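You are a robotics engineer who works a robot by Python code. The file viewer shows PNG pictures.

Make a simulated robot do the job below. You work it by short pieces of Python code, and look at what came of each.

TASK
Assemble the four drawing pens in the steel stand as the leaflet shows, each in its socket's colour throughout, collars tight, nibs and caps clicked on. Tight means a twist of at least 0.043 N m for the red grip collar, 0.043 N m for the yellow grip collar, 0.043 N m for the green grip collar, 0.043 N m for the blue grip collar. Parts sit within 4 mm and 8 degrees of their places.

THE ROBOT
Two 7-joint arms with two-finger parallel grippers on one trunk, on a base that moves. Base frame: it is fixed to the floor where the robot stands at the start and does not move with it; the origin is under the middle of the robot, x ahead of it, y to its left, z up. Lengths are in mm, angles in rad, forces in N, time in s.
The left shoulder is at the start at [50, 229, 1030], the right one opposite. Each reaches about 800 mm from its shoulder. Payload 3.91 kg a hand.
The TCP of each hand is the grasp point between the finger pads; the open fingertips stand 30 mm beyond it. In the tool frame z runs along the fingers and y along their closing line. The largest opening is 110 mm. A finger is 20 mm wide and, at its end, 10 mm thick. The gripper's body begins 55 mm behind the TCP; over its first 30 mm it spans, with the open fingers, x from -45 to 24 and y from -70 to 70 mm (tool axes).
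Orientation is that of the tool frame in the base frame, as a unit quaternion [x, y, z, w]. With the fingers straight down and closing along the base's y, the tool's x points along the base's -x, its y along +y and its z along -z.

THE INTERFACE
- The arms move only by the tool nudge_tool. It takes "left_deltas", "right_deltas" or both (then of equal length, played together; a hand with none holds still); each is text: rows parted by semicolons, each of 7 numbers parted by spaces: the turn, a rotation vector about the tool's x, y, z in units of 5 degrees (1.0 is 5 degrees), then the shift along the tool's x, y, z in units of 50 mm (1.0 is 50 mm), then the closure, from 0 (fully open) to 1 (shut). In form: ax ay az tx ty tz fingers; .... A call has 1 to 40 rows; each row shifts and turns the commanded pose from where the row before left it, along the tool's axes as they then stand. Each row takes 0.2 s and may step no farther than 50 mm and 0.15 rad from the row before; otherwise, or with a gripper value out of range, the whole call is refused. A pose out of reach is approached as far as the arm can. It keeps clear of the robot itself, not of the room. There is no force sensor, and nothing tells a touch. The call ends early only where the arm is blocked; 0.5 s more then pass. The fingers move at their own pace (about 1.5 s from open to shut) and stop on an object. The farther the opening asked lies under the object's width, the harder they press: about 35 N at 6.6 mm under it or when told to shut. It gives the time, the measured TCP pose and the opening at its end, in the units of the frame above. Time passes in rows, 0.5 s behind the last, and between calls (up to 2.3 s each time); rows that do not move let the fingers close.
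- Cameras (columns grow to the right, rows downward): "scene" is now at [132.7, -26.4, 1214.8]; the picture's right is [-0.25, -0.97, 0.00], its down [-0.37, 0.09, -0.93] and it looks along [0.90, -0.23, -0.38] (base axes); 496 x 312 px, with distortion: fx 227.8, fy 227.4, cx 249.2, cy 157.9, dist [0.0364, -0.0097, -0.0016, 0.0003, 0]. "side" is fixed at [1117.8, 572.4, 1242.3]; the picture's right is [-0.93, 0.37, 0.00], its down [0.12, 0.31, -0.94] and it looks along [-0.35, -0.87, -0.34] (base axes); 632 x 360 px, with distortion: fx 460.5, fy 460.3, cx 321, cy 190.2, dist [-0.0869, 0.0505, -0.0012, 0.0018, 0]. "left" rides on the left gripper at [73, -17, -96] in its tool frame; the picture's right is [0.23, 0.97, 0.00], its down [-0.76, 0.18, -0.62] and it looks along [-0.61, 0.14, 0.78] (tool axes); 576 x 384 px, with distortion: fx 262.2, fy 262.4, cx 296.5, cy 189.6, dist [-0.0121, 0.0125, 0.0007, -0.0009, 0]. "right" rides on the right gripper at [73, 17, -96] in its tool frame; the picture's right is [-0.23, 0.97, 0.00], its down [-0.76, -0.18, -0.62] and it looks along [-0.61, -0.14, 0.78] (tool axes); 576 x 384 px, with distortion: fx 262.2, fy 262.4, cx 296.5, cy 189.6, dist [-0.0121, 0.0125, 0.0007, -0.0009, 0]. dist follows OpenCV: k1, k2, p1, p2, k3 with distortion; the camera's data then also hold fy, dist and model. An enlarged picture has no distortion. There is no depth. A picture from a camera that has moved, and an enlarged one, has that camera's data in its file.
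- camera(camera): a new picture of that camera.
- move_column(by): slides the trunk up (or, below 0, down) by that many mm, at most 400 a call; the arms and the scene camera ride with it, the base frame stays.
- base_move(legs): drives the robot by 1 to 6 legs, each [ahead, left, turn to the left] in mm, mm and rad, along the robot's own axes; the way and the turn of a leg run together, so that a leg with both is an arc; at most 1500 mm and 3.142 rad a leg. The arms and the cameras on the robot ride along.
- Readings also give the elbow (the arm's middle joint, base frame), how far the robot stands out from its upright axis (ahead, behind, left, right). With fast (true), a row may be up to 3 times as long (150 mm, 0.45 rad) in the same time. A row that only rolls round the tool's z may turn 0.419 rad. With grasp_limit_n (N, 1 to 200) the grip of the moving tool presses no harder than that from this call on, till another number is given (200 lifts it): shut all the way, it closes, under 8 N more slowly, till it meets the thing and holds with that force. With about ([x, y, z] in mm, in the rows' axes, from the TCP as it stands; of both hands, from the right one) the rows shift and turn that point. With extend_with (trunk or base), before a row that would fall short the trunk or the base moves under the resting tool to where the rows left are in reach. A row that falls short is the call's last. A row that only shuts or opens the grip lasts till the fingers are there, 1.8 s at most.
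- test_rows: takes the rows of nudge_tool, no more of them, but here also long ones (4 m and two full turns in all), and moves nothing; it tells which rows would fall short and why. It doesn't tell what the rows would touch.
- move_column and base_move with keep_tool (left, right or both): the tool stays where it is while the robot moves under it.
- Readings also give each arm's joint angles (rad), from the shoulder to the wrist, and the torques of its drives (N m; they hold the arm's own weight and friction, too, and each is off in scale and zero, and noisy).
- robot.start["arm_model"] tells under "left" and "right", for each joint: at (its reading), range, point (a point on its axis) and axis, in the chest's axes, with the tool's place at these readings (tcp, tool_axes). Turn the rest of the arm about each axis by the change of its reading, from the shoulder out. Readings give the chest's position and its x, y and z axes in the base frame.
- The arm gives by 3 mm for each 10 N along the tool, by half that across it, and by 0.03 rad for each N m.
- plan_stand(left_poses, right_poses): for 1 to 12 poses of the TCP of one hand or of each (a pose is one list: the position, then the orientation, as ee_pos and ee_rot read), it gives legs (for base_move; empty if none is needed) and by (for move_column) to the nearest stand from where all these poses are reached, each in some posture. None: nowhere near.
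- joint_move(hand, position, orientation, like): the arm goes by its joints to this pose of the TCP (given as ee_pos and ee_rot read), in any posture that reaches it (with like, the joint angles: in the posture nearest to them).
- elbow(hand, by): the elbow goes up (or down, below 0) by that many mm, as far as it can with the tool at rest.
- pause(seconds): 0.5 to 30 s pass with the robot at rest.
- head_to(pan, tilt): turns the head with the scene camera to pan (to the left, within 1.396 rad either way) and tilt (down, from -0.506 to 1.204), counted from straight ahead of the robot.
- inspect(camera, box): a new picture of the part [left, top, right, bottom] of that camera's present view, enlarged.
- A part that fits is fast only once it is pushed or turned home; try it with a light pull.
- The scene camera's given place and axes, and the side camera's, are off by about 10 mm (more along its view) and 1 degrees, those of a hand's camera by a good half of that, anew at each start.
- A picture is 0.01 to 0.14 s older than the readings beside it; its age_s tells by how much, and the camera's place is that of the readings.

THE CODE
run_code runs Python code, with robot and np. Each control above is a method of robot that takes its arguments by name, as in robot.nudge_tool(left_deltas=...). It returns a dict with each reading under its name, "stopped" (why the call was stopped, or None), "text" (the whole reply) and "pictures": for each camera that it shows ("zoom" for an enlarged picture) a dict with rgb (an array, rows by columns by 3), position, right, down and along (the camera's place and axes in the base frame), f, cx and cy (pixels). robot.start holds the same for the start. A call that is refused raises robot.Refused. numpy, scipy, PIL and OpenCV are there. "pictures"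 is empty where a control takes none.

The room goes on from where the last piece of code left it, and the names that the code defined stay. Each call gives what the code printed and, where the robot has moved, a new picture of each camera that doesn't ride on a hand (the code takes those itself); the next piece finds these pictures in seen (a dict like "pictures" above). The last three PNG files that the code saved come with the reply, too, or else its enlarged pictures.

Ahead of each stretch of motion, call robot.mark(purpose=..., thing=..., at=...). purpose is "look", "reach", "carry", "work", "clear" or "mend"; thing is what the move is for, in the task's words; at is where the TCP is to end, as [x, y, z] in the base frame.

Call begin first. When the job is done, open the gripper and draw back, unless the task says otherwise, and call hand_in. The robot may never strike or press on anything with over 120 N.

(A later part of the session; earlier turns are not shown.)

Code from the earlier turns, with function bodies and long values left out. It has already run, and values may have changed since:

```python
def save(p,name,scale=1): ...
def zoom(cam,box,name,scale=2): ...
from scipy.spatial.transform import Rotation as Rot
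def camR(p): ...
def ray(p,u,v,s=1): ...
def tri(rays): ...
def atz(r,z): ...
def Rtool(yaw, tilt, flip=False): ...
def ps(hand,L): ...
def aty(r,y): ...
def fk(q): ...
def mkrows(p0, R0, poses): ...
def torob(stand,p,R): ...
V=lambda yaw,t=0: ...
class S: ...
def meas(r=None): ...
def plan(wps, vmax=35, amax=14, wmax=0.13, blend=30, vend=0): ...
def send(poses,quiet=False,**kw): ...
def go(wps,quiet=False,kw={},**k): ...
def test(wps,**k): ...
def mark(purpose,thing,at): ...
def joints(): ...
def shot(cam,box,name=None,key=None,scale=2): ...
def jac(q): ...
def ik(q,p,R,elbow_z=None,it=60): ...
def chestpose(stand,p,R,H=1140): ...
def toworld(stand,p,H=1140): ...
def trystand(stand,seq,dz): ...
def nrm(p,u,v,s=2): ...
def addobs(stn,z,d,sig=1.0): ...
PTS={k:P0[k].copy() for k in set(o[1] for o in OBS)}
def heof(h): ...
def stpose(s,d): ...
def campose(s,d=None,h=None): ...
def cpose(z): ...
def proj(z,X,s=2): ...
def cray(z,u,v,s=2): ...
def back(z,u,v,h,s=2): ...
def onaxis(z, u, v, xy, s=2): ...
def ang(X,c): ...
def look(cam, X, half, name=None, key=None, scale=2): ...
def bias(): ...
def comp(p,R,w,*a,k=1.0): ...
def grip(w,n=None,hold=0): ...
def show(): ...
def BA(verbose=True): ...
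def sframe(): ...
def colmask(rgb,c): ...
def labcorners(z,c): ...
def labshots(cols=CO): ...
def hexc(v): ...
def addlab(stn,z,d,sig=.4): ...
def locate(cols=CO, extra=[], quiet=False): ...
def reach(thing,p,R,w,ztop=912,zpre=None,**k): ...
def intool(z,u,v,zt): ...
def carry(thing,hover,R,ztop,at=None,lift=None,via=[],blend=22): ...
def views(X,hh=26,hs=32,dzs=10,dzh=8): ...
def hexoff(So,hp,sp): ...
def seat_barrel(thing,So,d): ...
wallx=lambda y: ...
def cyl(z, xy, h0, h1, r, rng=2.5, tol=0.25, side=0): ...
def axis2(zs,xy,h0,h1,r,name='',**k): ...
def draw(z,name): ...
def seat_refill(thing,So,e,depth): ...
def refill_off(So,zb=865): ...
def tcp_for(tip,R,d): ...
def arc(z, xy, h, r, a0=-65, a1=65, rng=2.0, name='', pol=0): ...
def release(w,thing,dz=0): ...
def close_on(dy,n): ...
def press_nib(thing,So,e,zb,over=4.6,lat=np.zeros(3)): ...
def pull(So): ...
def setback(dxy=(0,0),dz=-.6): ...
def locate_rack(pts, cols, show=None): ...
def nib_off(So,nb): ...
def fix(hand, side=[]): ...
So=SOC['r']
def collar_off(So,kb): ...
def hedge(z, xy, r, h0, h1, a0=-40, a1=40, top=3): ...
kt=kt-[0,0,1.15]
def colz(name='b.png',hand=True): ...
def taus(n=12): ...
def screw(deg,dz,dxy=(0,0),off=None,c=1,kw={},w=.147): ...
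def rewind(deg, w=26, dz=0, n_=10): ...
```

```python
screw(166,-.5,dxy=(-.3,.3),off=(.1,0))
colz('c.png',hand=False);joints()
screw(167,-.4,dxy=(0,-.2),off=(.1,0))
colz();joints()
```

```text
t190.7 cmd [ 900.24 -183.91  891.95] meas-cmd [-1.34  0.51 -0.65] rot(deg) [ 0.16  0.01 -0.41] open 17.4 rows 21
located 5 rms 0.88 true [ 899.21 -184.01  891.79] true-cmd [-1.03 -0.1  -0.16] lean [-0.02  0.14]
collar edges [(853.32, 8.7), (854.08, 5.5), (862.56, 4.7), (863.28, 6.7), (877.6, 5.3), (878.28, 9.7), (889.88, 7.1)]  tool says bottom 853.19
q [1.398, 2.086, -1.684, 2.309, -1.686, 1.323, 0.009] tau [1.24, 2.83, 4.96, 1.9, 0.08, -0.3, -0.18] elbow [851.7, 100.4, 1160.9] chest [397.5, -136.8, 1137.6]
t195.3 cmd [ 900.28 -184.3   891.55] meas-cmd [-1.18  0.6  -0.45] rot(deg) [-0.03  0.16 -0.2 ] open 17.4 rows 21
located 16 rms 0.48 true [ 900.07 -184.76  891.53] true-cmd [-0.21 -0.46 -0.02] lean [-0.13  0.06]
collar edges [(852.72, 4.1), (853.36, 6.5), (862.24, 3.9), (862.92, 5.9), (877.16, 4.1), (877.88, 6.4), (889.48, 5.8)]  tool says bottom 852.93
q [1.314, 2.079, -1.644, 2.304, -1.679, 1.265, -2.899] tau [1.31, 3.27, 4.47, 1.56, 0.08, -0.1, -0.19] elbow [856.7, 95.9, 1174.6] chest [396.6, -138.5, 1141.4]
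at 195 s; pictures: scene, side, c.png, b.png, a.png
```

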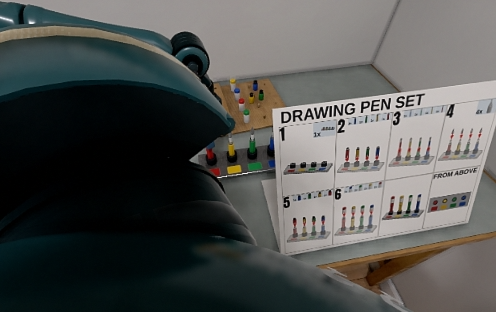

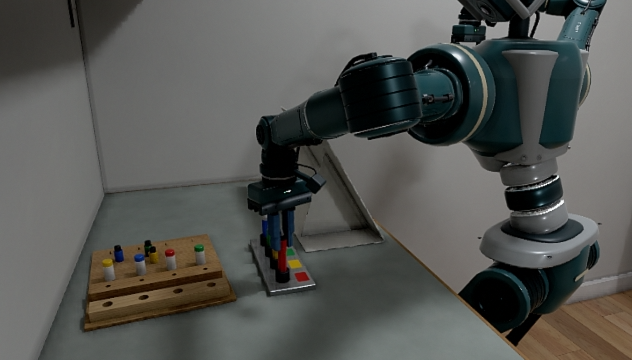

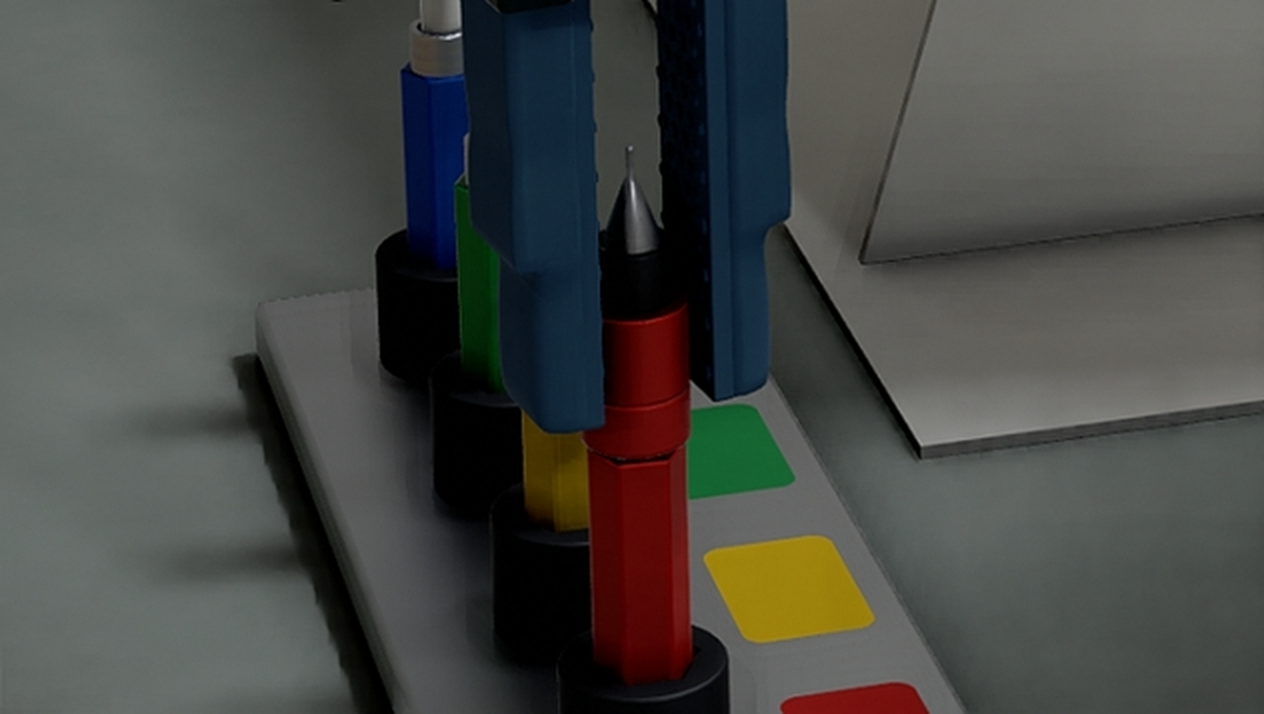

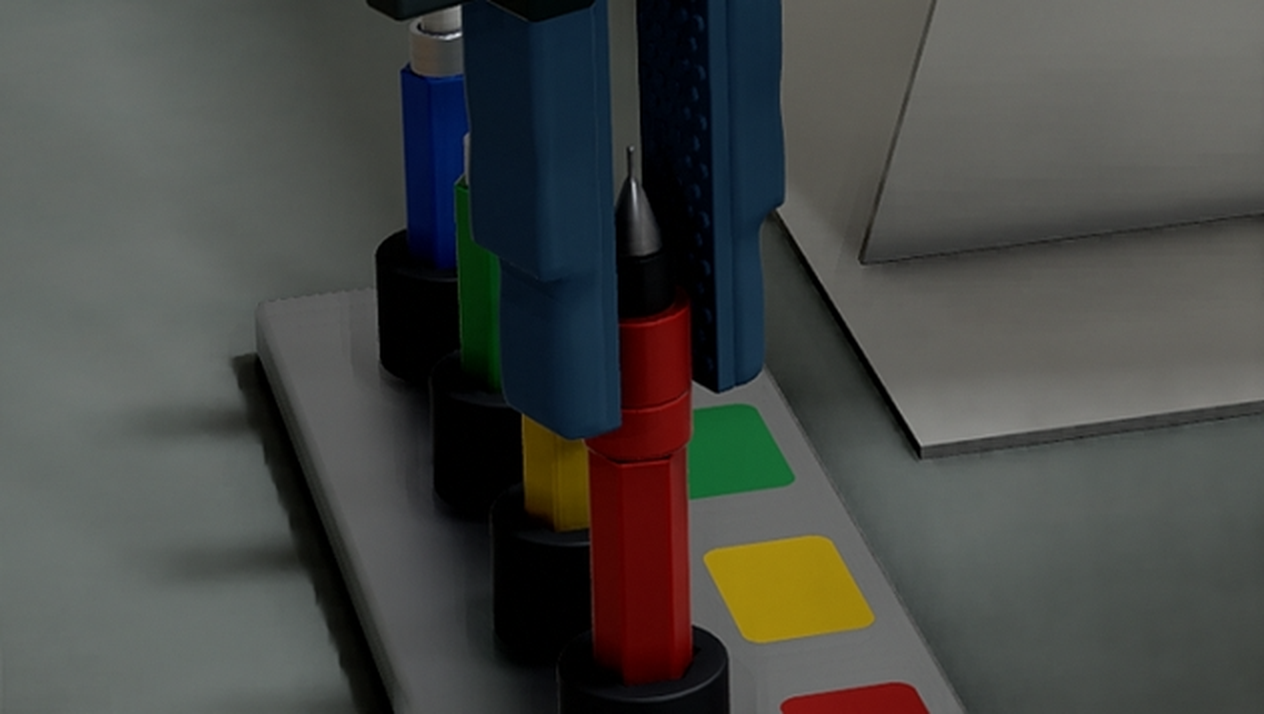

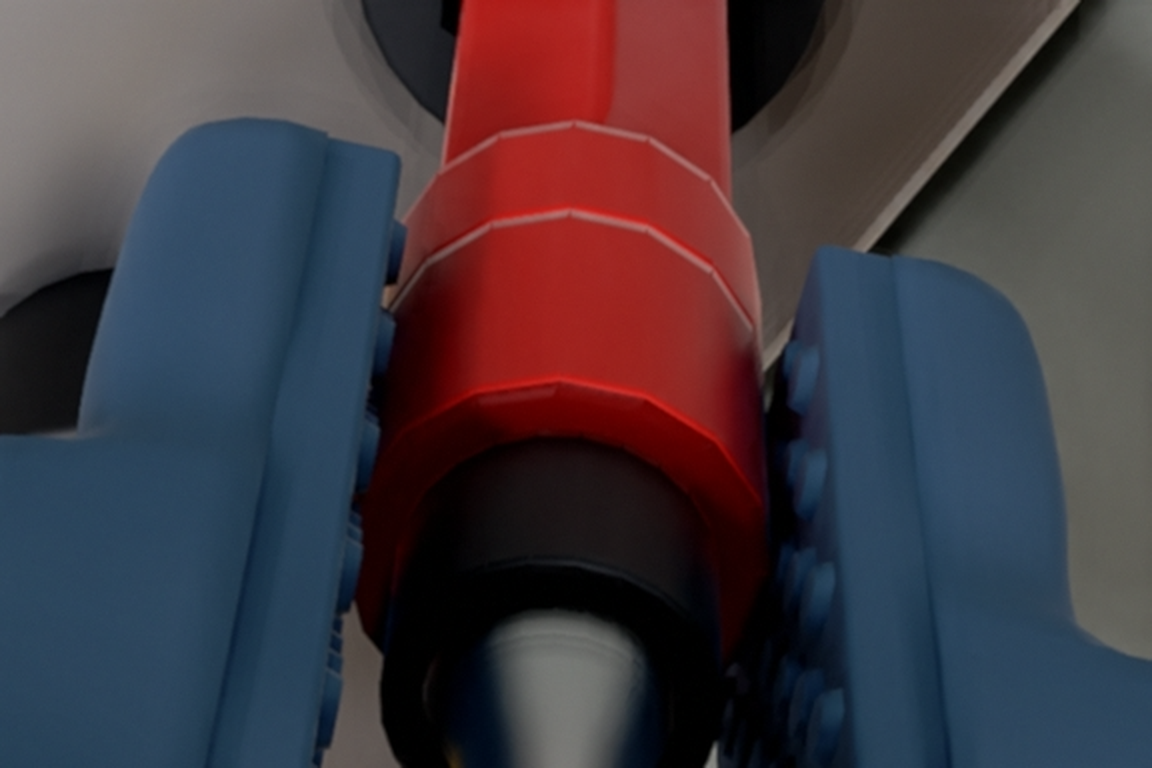

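```python
def stroke(deg,push=1.2,w=.36,dxy=(0,0)):
    tot=np.radians(deg);n=int(np.ceil(tot/w))+1;st=np.ones(n);st[0]=st[-1]=.5;u=np.cumsum(st)/st.sum()
    R0=S.R;p=S.p+[dxy[0],dxy[1],-push]
    ps=([(p,R0,1)] if push or any(dxy) else [])+[(p,Rot.from_rotvec([0,0,-tot*t])*R0,1) for t in u]
    return send(ps)
def facet(name=None):
    # fixed view of the collar between the fingers
    z=shot('left',S.fbox,name);return z
z=S.h; print(z['f'],z['cx'],z['cy'],z['rgb'].shape)
mark('work','red grip collar',[So[0],So[1],890.5])
rewind(333,dz=0)
colz('c.png',hand=True);S.h0=S.h
stroke(333,1.5)
colz();joints();save(S.h0,'c.png',2)
```

```text
1571.4 336.4 419.7 (384, 576, 3)
t200.5 cmd [ 900.28 -184.3   891.55] meas-cmd [-1.28  0.6  -0.25] rot(deg) [-0.16  0.01 -0.03] open 17.0 rows 19
located 5 rms 0.25 true [ 899.7  -184.69  891.73] true-cmd [-0.58 -0.39  0.18] lean [-0.01 -0.17]
collar edges [(851.88, 4.1), (852.56, 6.5), (861.48, 4.7), (862.12, 7.7), (876.4, 6.1), (877.08, 9.9), (888.72, 10.4)]  tool says bottom 853.13
t204.7 cmd [ 900.28 -184.3   890.05] meas-cmd [-1.28  0.8   1.85] rot(deg) [-0.16 -0.03 -0.36] open 16.9 rows 19
located 16 rms 0.37 true [ 899.73 -184.65  890.54] true-cmd [-0.55 -0.35  0.49] lean [ 0.04 -0.1 ]
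collar edges [(852.12, 3.6), (860.36, 4.3), (861.08, 6.1), (875.36, 4.0), (876.08, 5.7), (877.2, 3.5), (887.76, 5.3)]  tool says bottom 851.94
q [1.285, 2.08, -1.623, 2.306, -1.672, 1.251, -2.901] tau [0.68, 3.71, 3.73, 1.65, 0.14, -0.29, -0.17] elbow [857.3, 97.1, 1176.9] chest [398.3, -138.5, 1140.1]
at 205 s; pictures: scene, side, b.png, a.png, c.png
```

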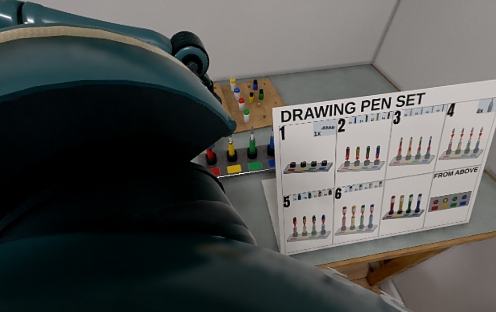

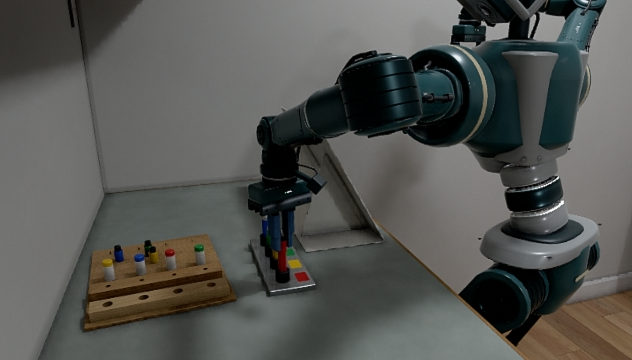

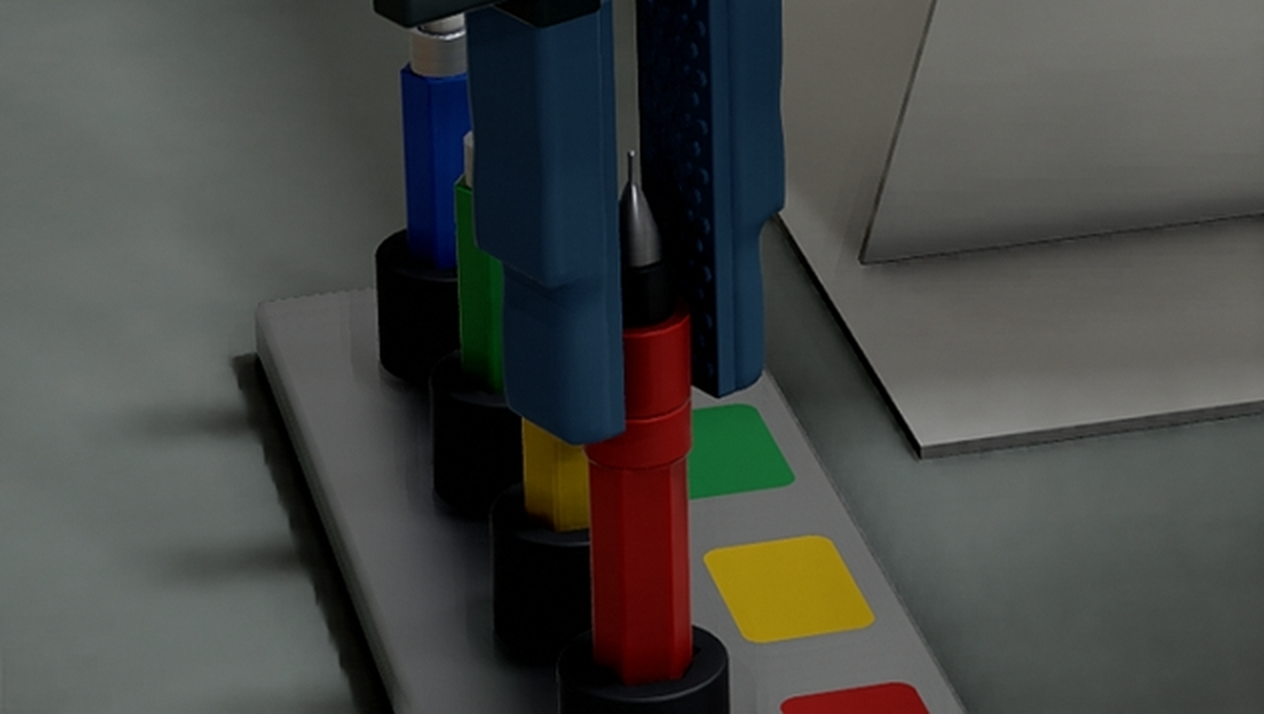

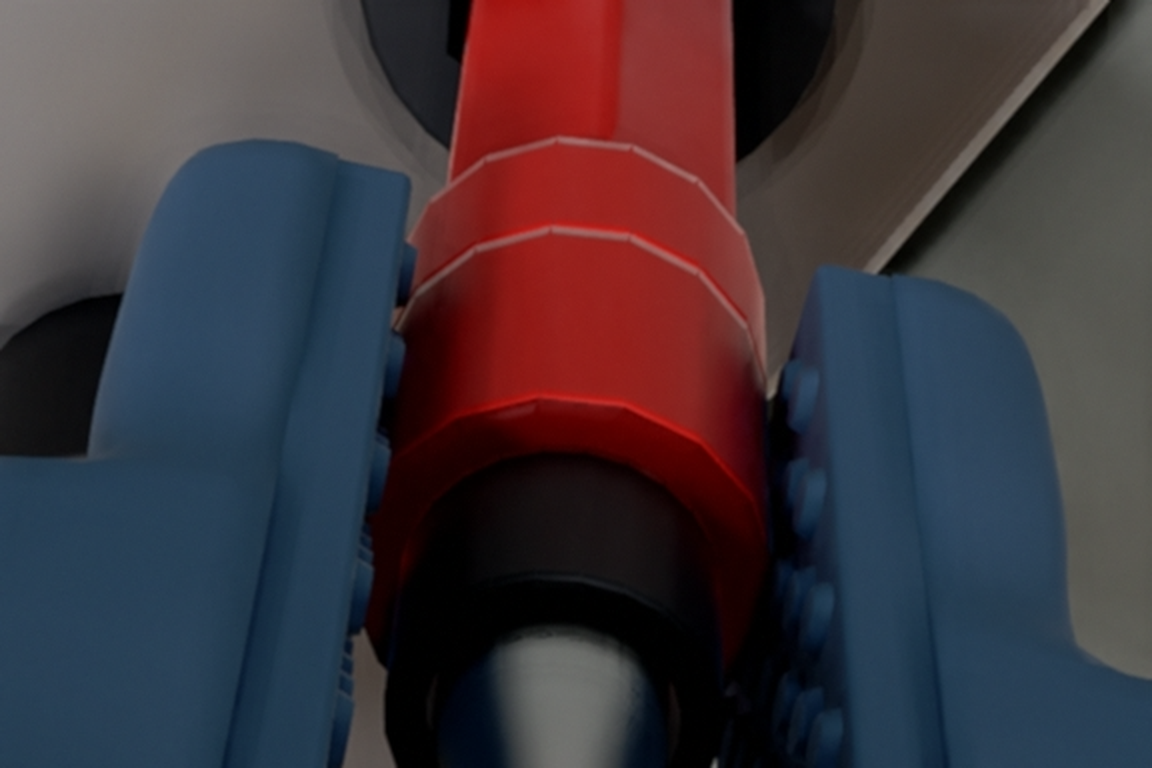

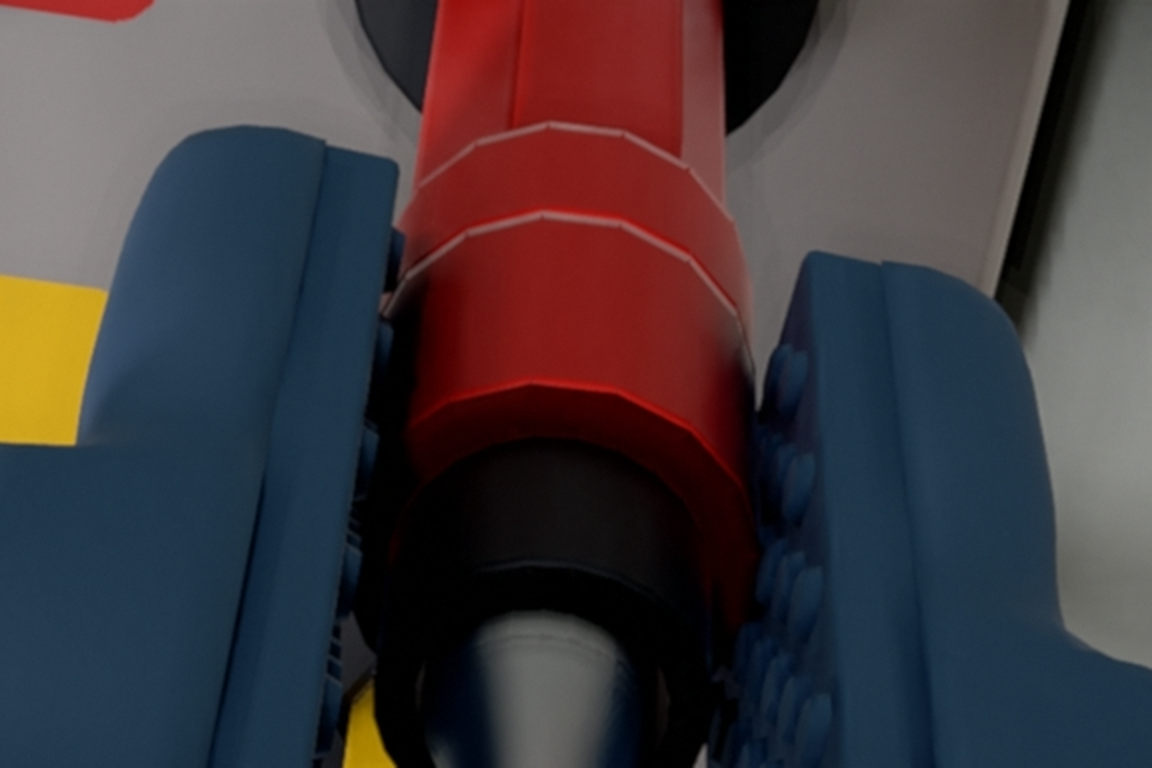

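```python
from PIL import Image
z=S.h;f0=262.2;k=z['f']/f0
S.fbox=[296.5-(z['cx']+.5)/k+.5,189.6-(z['cy']+.5)/k+.5];S.fbox+= [S.fbox[0]+96,S.fbox[1]+64];print(S.fbox)
def strip(zs,name,rows=(40,230),cols=(150,440),sc=2):
    ims=[np.asarray(z['rgb'])[rows[0]:rows[1],cols[0]:cols[1]] for z in zs]
    while len(ims)%2: ims.append(ims[0]*0)
    im=np.vstack([np.hstack(ims[i:i+2]) for i in range(0,len(ims),2)])
    Image.fromarray(im).resize((im.shape[1]*sc,im.shape[0]*sc),Image.LANCZOS).save(name)
mark('work','red grip collar',[So[0],So[1],889.5])
rewind(333,dz=.5)
F=[facet()];colz(None,hand=False)
stroke(130,1.2);F.append(facet());colz(None,hand=False);joints()
stroke(90,0,w=.25);F.append(facet());colz('b.png',hand=False);joints()
strip(F,'a.png')
```

```text
[240.36853760977473, 118.26781214203895, 336.36853760977476, 182.26781214203896]
t210.1 cmd [ 900.28 -184.3   890.55] meas-cmd [-1.58  0.9   1.05] rot(deg) [-0.24  0.1  -0.19] open 17.6 rows 20
located 5 rms 0.24 true [ 899.55 -184.64  890.31] true-cmd [-0.73 -0.34 -0.25] lean [-0.08 -0.23]
collar edges [(852.92, 3.5), (860.6, 5.4), (861.28, 8.3), (861.92, 3.9), (875.6, 5.0), (876.32, 9.5), (887.84, 11.0)]  tool says bottom 851.70
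t212.3 cmd [ 900.28 -184.3   889.35] meas-cmd [-1.58  0.4   0.35] rot(deg) [ 0.12 -0.3  -0.16] open 17.7 rows 9
located 5 rms 0.74 true [ 898.72 -184.42  890.  ] true-cmd [-1.56 -0.12  0.65] lean [0.29 0.13]
collar edges [(852.12, 2.8), (852.84, 2.5), (854.32, 3.6), (861.36, 1.5), (875.72, 1.2), (876.56, 1.5), (877.72, 1.4)]  tool says bottom 851.40
q [1.44, 2.082, -1.731, 2.309, -1.716, 1.326, 0.648] tau [1.68, 0.9, 5.17, 2.34, 0.1, -0.62, -0.28] elbow [852.6, 101.0, 1158.7] chest [397.6, -137.5, 1140.8]
t214.2 cmd [ 900.28 -184.3   889.35] meas-cmd [-1.18 -0.    0.45] rot(deg) [-0.11 -0.04 -0.27] open 17.7 rows 8
located 4 rms 0.32 true [ 899.26 -184.41  889.42] true-cmd [-1.02 -0.11  0.07] lean [ 0.05 -0.11]
collar edges [(851.92, 2.8), (852.6, 2.9), (860.28, 4.0), (860.92, 4.6), (875.28, 3.3), (875.96, 5.8), (887.44, 5.7)]  tool says bottom 850.82
q [1.36, 2.08, -1.677, 2.307, -1.695, 1.285, -0.923] tau [1.28, 3.05, 4.82, 1.63, -0.05, -0.26, -0.27] elbow [858.4, 97.2, 1167.4] chest [397.9, -139.1, 1139.6]
at 214 s; pictures: scene, side, b.png, a.png
```

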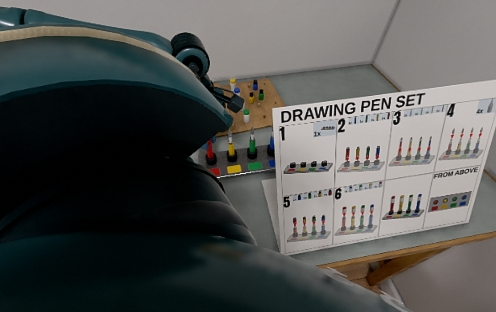

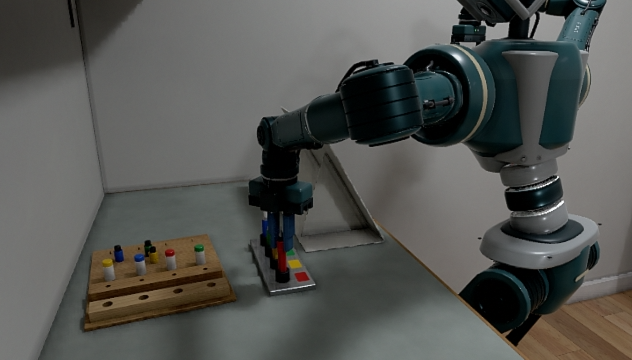

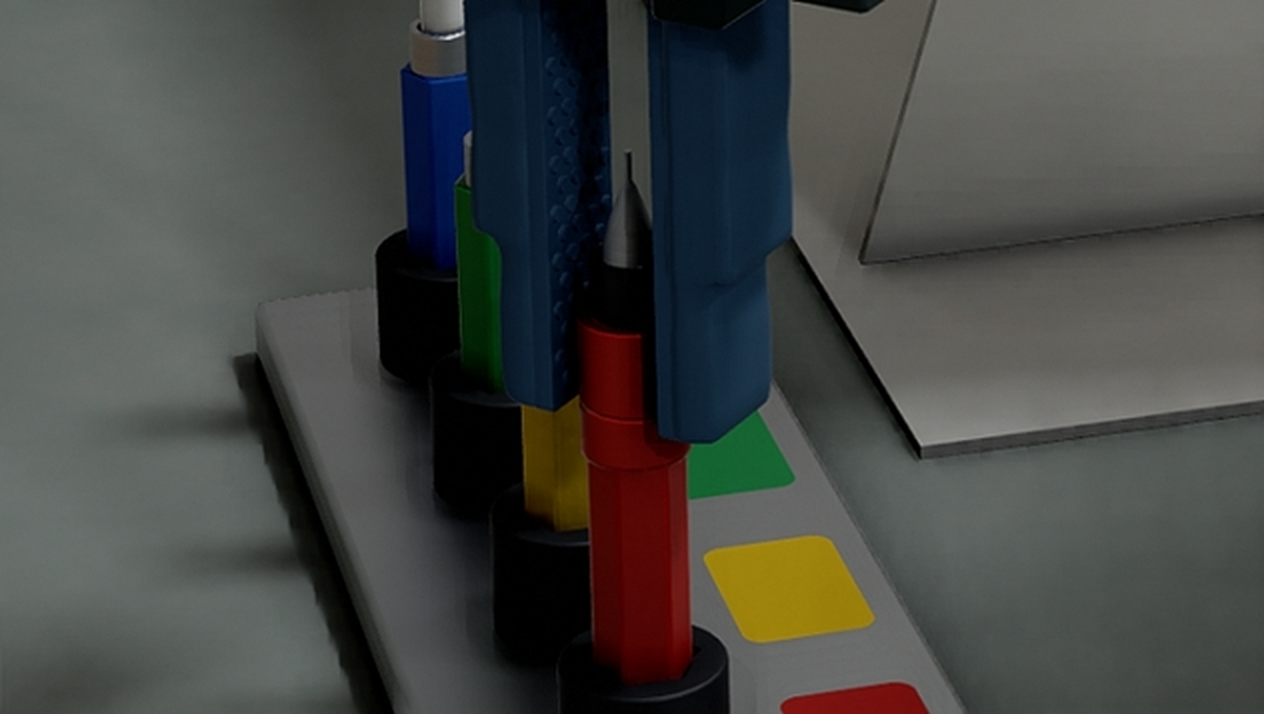

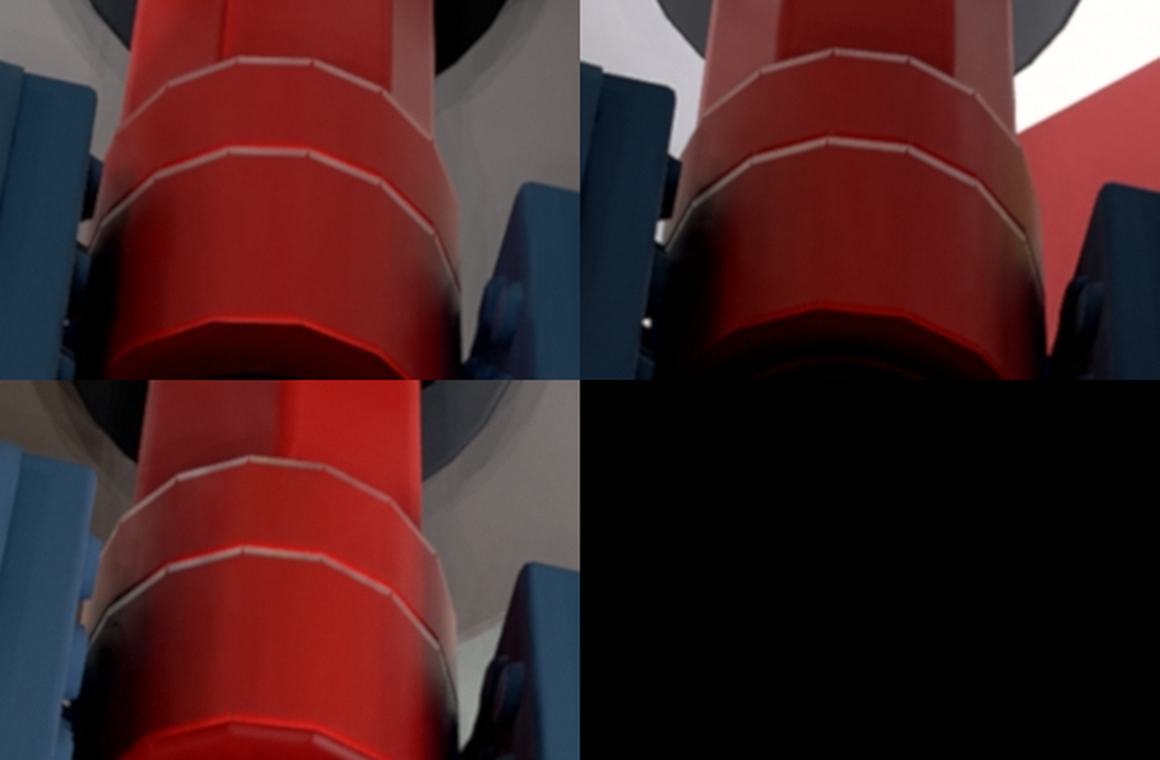

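```python
stroke(34,0,w=.2);F.append(facet());colz('b.png',hand=False);joints()
strip(F,'a.png')
```

```text
t215.3 cmd [ 900.28 -184.3   889.35] meas-cmd [-0.98 -0.6   0.75] rot(deg) [ 0.01 -0.11 -0.2 ] open 17.0 rows 4
located 5 rms 0.55 true [ 899.59 -184.23  889.48] true-cmd [-0.69  0.07  0.13] lean [ 0.12 -0.  ]
collar edges [(851.32, 1.1), (851.92, 3.8), (852.6, 2.3), (853.32, 1.9), (854.4, 5.7), (881.12, 0.9), (881.88, 1.6)]  tool says bottom 850.88
q [1.36, 2.079, -1.684, 2.306, -1.698, 1.279, -1.518] tau [1.13, 2.29, 4.65, 1.86, 0.13, -0.15, -0.29] elbow [852.7, 100.0, 1165.3] chest [397.4, -138.5, 1142.3]
at 215 s; pictures: scene, side, b.png, a.png
```

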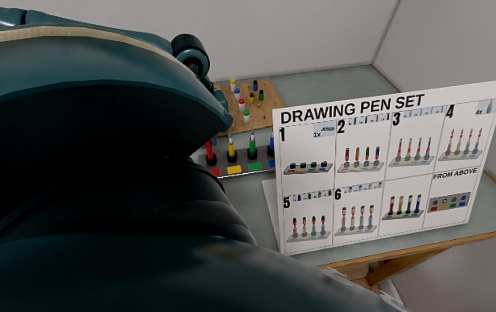

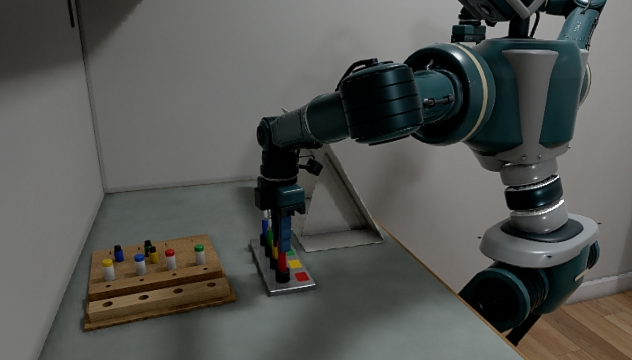

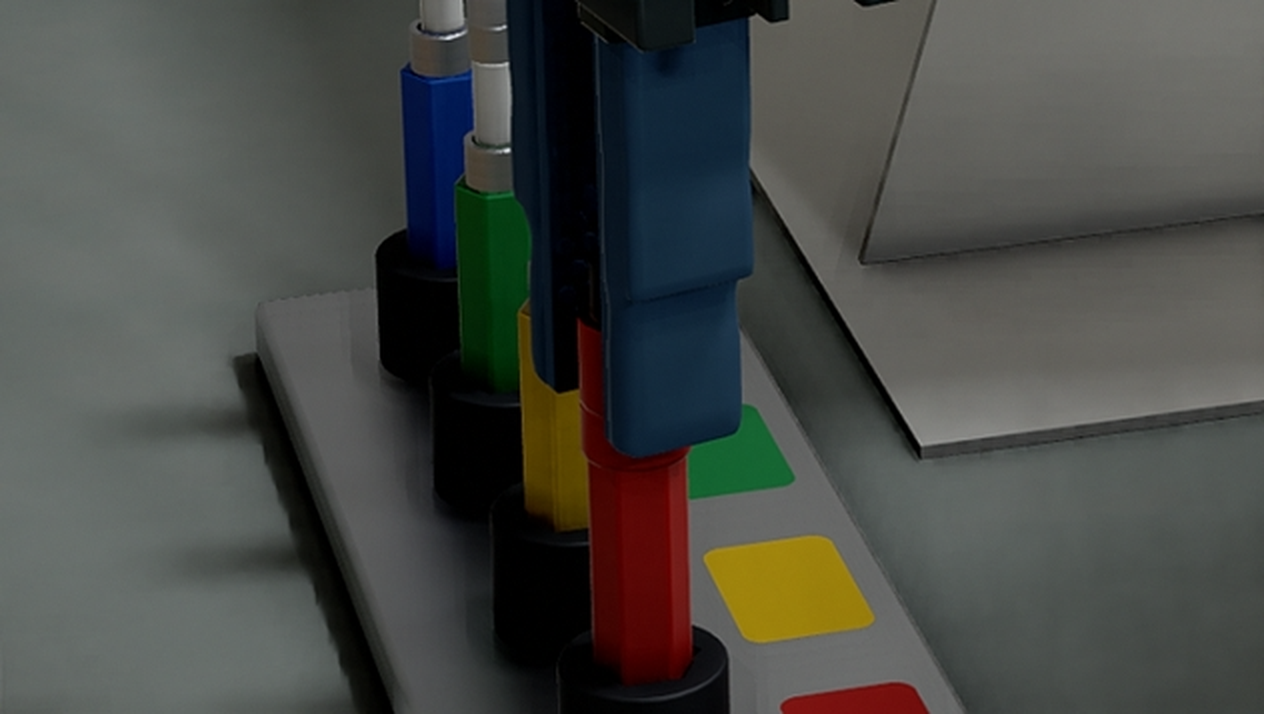

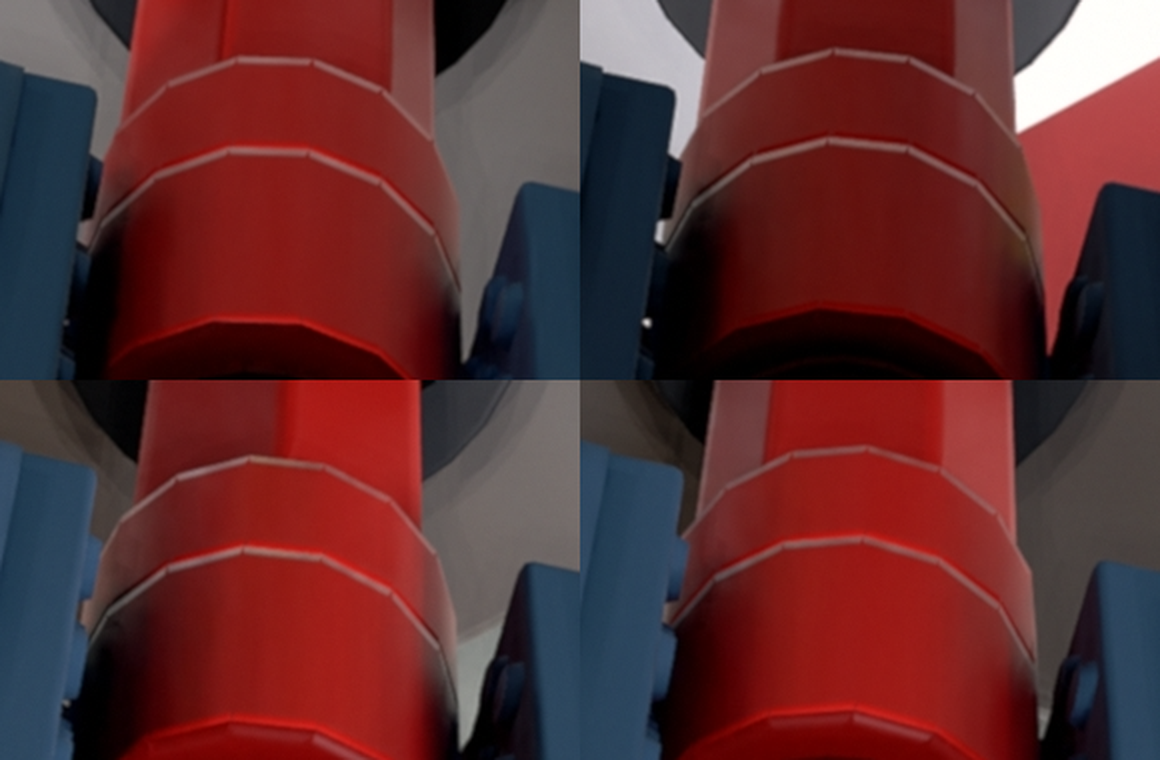

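```python
print(PTS)
def yaw():
    x=S.R.apply([-1,0,0]);return np.degrees(np.arctan2(x[1],x[0]))
print(yaw(), np.degrees((V(8).inv()*S.R).magnitude()))
P=np.array(PTS['col_y'][:2])
wps=[(np.r_[S.p[:2],948],V(8),28,20),(np.r_[P,935],V(97),28,32),(np.r_[P,872],V(97),28,14)]
print(test(wps,blend=18,wmax=.145))
```

```text
{'ref_g': array([1098.85, -249.79,  867.62]), 'col_g': array([1142.7, -394.5,  821.6]), 'col_r': array([1090.76, -353.9 ,  821.6 ]), 'soc_g': array([ 892.08, -296.15,  813.46]), 'bar_b': array([1156.91, -182.99,  855.42]), 'soc_r': array([ 899.65, -184.44,  813.44]), 'cap_b': array([1160.57, -313.04,  828.37]), 'nib_1': array([1224.53, -431.49,  815.6 ]), 'cap_g': array([1040.66, -316.48,  828.37]), 'nib_2': array([1164.39, -432.98,  815.61]), 'bar_y': array([1036.86, -186.56,  855.43]), 'nib_4': array([1044.61, -436.55,  815.6 ]), 'ref_r': array([1218.73, -246.18,  867.63]), 'cap_y': array([1219.  , -311.15,  828.4 ]), 'soc_y': array([ 895.72, -240.4 ,  813.45]), 'bar_g': array([1216.8 , -181.51,  855.42]), 'ref_y': array([1158.57, -248.02,  867.61]), 'ref_b': array([1038.78, -251.59,  867.62]), 'cap_r': array([1100.72, -314.59,  828.34]), 'soc_b': array([ 888.38, -352.02,  813.45]), 'blk_top': array([1006.48, -169.89,  807.54]), 'nib_3': array([1104.54, -434.77,  815.61]), 'blk_bot': array([1006.97, -170.03,  788.06]), 'col_y': array([1134.35, -357.9 ,  821.61]), 'col_b': array([1204.79, -390.22,  821.6 ]), 'bar_r': array([1097.04, -184.77,  855.43]), 'labrx+y+': array([ 874.58, -165.01,  792.02]), 'labrx+y-': array([ 872.15, -200.84,  792.05]), 'labrx-y+': array([ 851.12, -163.46,  792.05]), 'labrx-y-': array([ 848.69, -199.25,  792.05]), 'labyx+y+': array([ 870.79, -220.77,  792.13]), 'labyx+y-': array([ 868.35, -256.61,  792.12]), 'labyx-y+': array([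 847.31, -219.18,  792.14]), 'labyx-y-': array([ 844.87, -255.  ,  792.16]), 'labgx+y+': array([ 866.95, -276.55,  792.22]), 'labgx+y-': array([ 864.53, -312.32,  792.14]), 'labbx+y+': array([ 863.13, -332.21,  792.32]), 'labgx-y+': array([ 842.54, -278.34,  790.43]), 'labgx-y-': array([ 840.86, -311.45,  791.83]), 'labbx+y-': array([ 859.54, -372.78,  789.97]), 'labbx-y+': array([ 837.54, -338.54,  788.41]), 'labbx-y-': array([ 837.52, -365.8 ,  792.55])}
7.999999999999957 4.4527765540489235e-14
every row is in reach
at 215 s; pictures: scene, side
```

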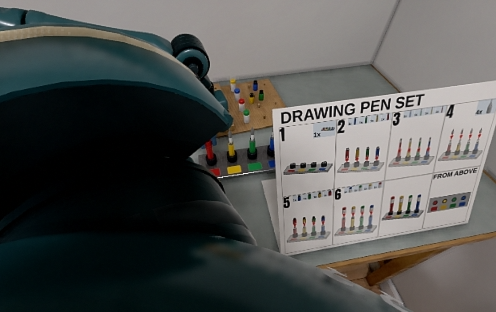

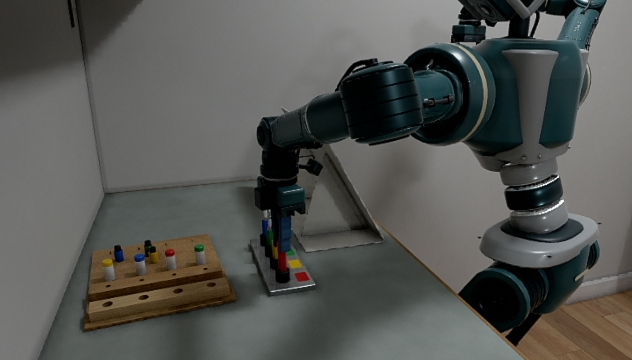

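```python
release(28,'red grip collar')
mark('reach','yellow grip collar',np.r_[P,827])
go(wps,blend=18,wmax=.145)
def see_col(k,name='a.png'):
    z=look('left',PTS[k]-[0,0,8],24)
    c=arc(z,PTS[k],PTS[k][2]-.2,6.75,100,260,rng=4,name=k+' top far rim')
    c1=arc(z,c,811.6,8.9,-50,50,rng=2,name=' body top near rim')
    c2=arc(z,c,787.9,8.9,-50,50,rng=2,name=' foot near rim')
    n=cyl(z,c,797,809,8.9,tol=.15)
    print('lateral',n[4])
    draw(z,name);p,R=meas();print('collar minus measured tcp',c-p[:2],c1-p[:2],c2-p[:2],'meas-cmd',p-S.p)
    return c-p[:2]
d=see_col('col_y');joints()
S.s=look('side',PTS['col_y']+[0,0,10],40,'b.png')
shot('left',None,'c.png');
```

```text
t220.5 cmd [1134.35 -357.9   872.  ] meas-cmd [-2.25 -0.9   0.2 ] rot(deg) [-0.08 -0.09 -0.19] open 28.1 rows 20
col_y top far rim arc-ref [-0.91  0.32] edge 28.9
 body top near rim arc-ref [-0.05  0.05] edge 8.9
 foot near rim arc-ref [ 0.13 -0.01] edge 10.3
lateral -0.019999999999997797
collar minus measured tcp [1.34 1.22] [1.29 1.27] [1.47 1.21] meas-cmd [-2.25 -0.9   0.2 ]
q [1.279, 1.236, -1.421, 0.925, -1.571, 1.41, -0.522] tau [11.64, 4.65, 4.57, 1.13, 0.1, -0.26, -0.16] elbow [939.3, -134.2, 1107.4] chest [399.0, -138.6, 1140.8]
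at 221 s; pictures: scene, side, a.png, b.png, c.png
```

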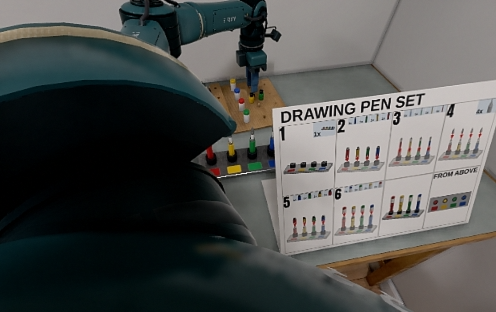

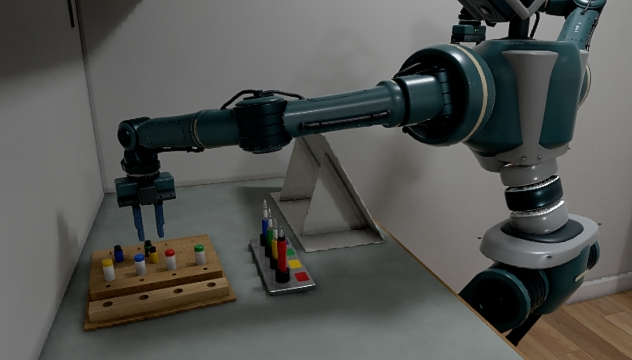

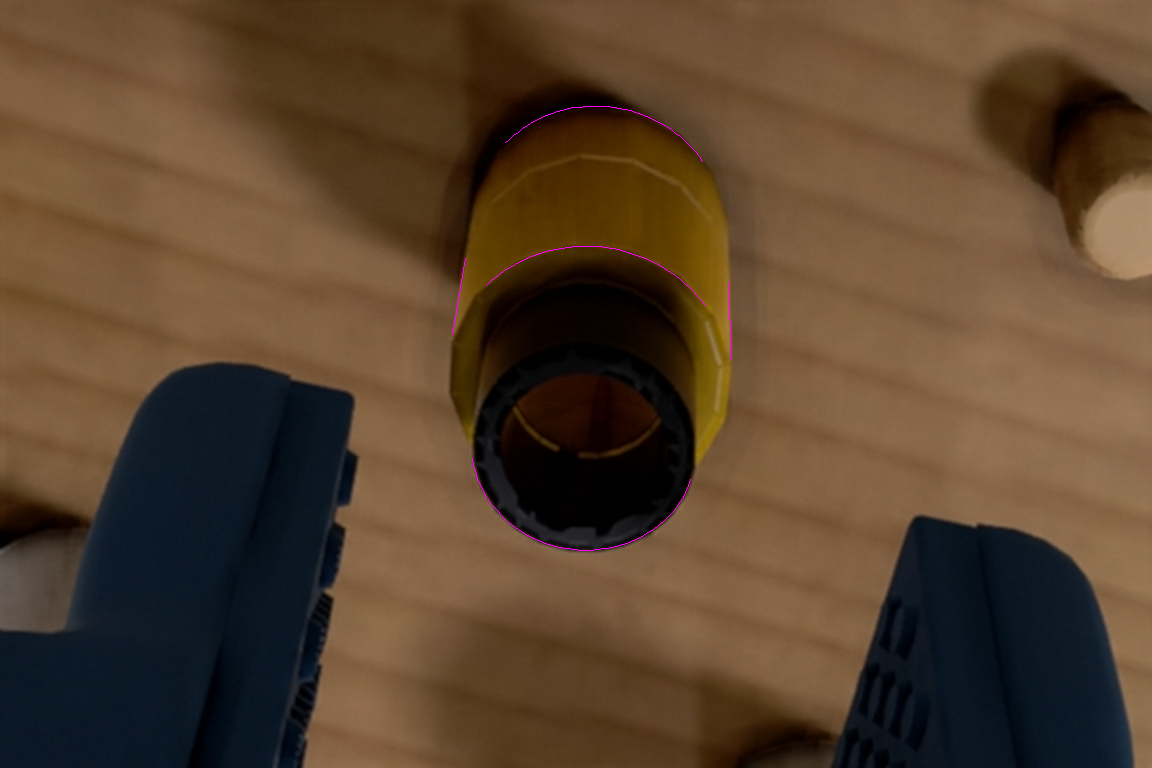

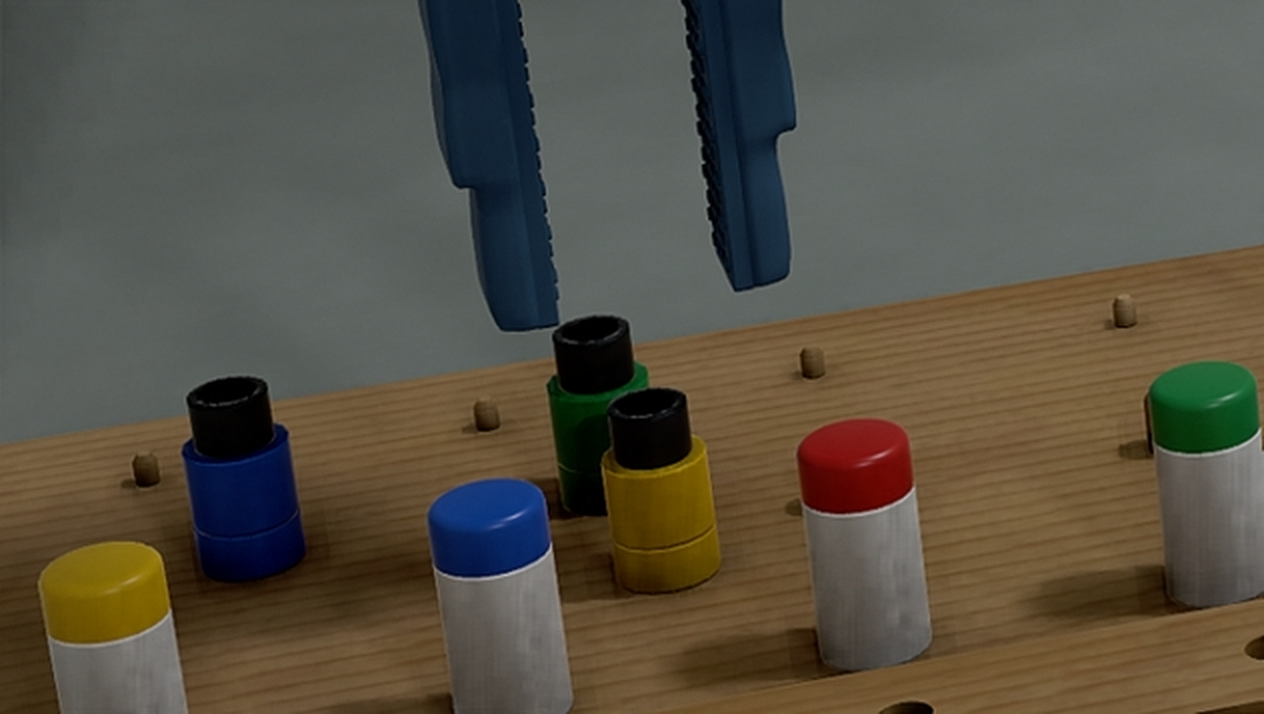

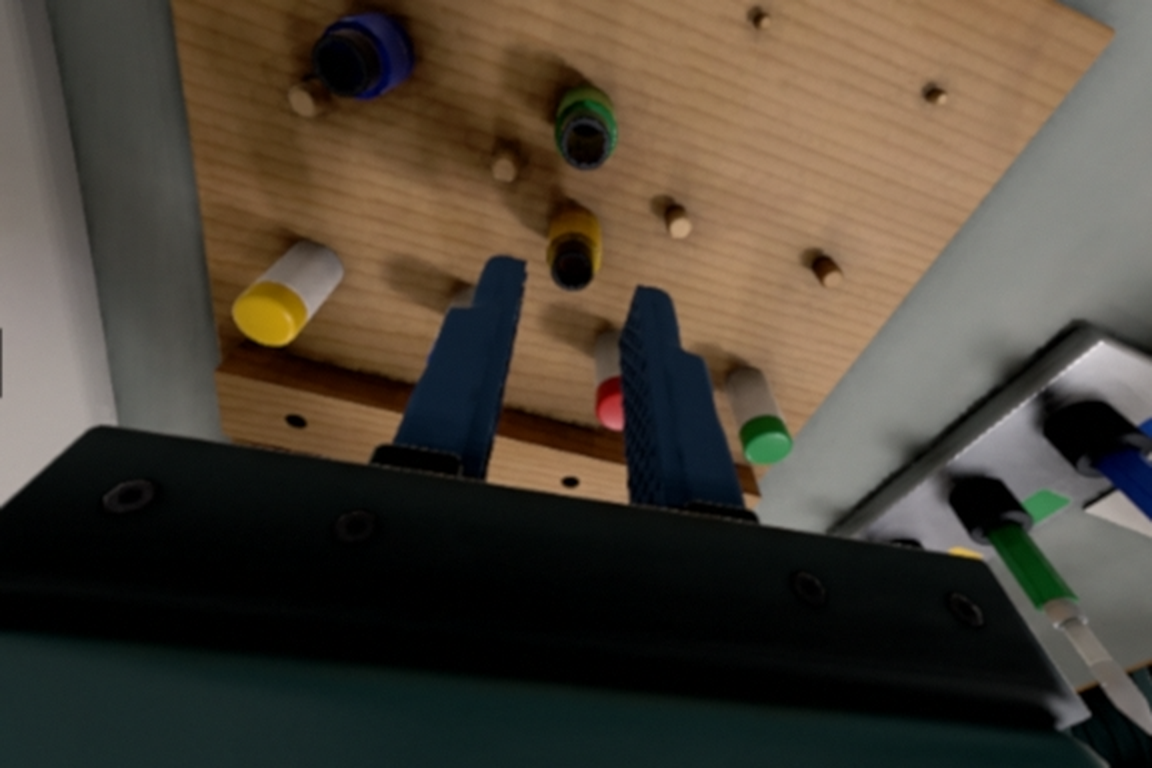

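```python
p=np.r_[S.p[:2]+[1.35,1.23],827.5]
go([(p+[0,0,30],S.R,28,12),(p,S.R,28,12)],amax=6,blend=8)
def in_tool_col(name='a.png',ztop=None):
    # collar's place in the tool frame from its rims, with the height taken from the fit of two rims
    p,R=meas();z=look('left',p+R.apply([0,0,20]),17)
    X=p+R.apply([0,0,20]);h=821.6 if ztop is None else ztop
    c=arc(z,X,h-.2,6.75,110,250,rng=3,name='top far rim')
    c1=arc(z,X,h-10,8.9,-50,50,rng=3,name=' body top near rim')
    c2=arc(z,X,h-33.7,8.9,-45,45,rng=3,name=' foot near rim')
    draw(z,name)
    for cc,hh in ((c,h),(c1,h-10),(c2,h-34)): print('in tool',R.inv().apply(np.r_[cc,hh]-p))
    return z
z=in_tool_col()
S.s=look('side',PTS['col_y']+[0,0,0],30,'b.png')
```

```text
t222.0 cmd [1135.7  -356.67  827.5 ] meas-cmd [-1.2  -0.93 -1.3 ] rot(deg) [-0.16 -0.01 -0.19] open 28.1 rows 6
top far rim arc-ref [ 0.41 -0.59] edge 24.9
 body top near rim arc-ref [-0.13  2.11] edge 14.8
 foot near rim arc-ref [ 0.41 -0.47] edge 27.7
in tool [ 0.67 -0.34  4.6 ]
in tool [-2.09 -0.11 14.59]
in tool [ 0.46 -0.35 38.6 ]
at 222 s; pictures: scene, side, a.png, b.png
```

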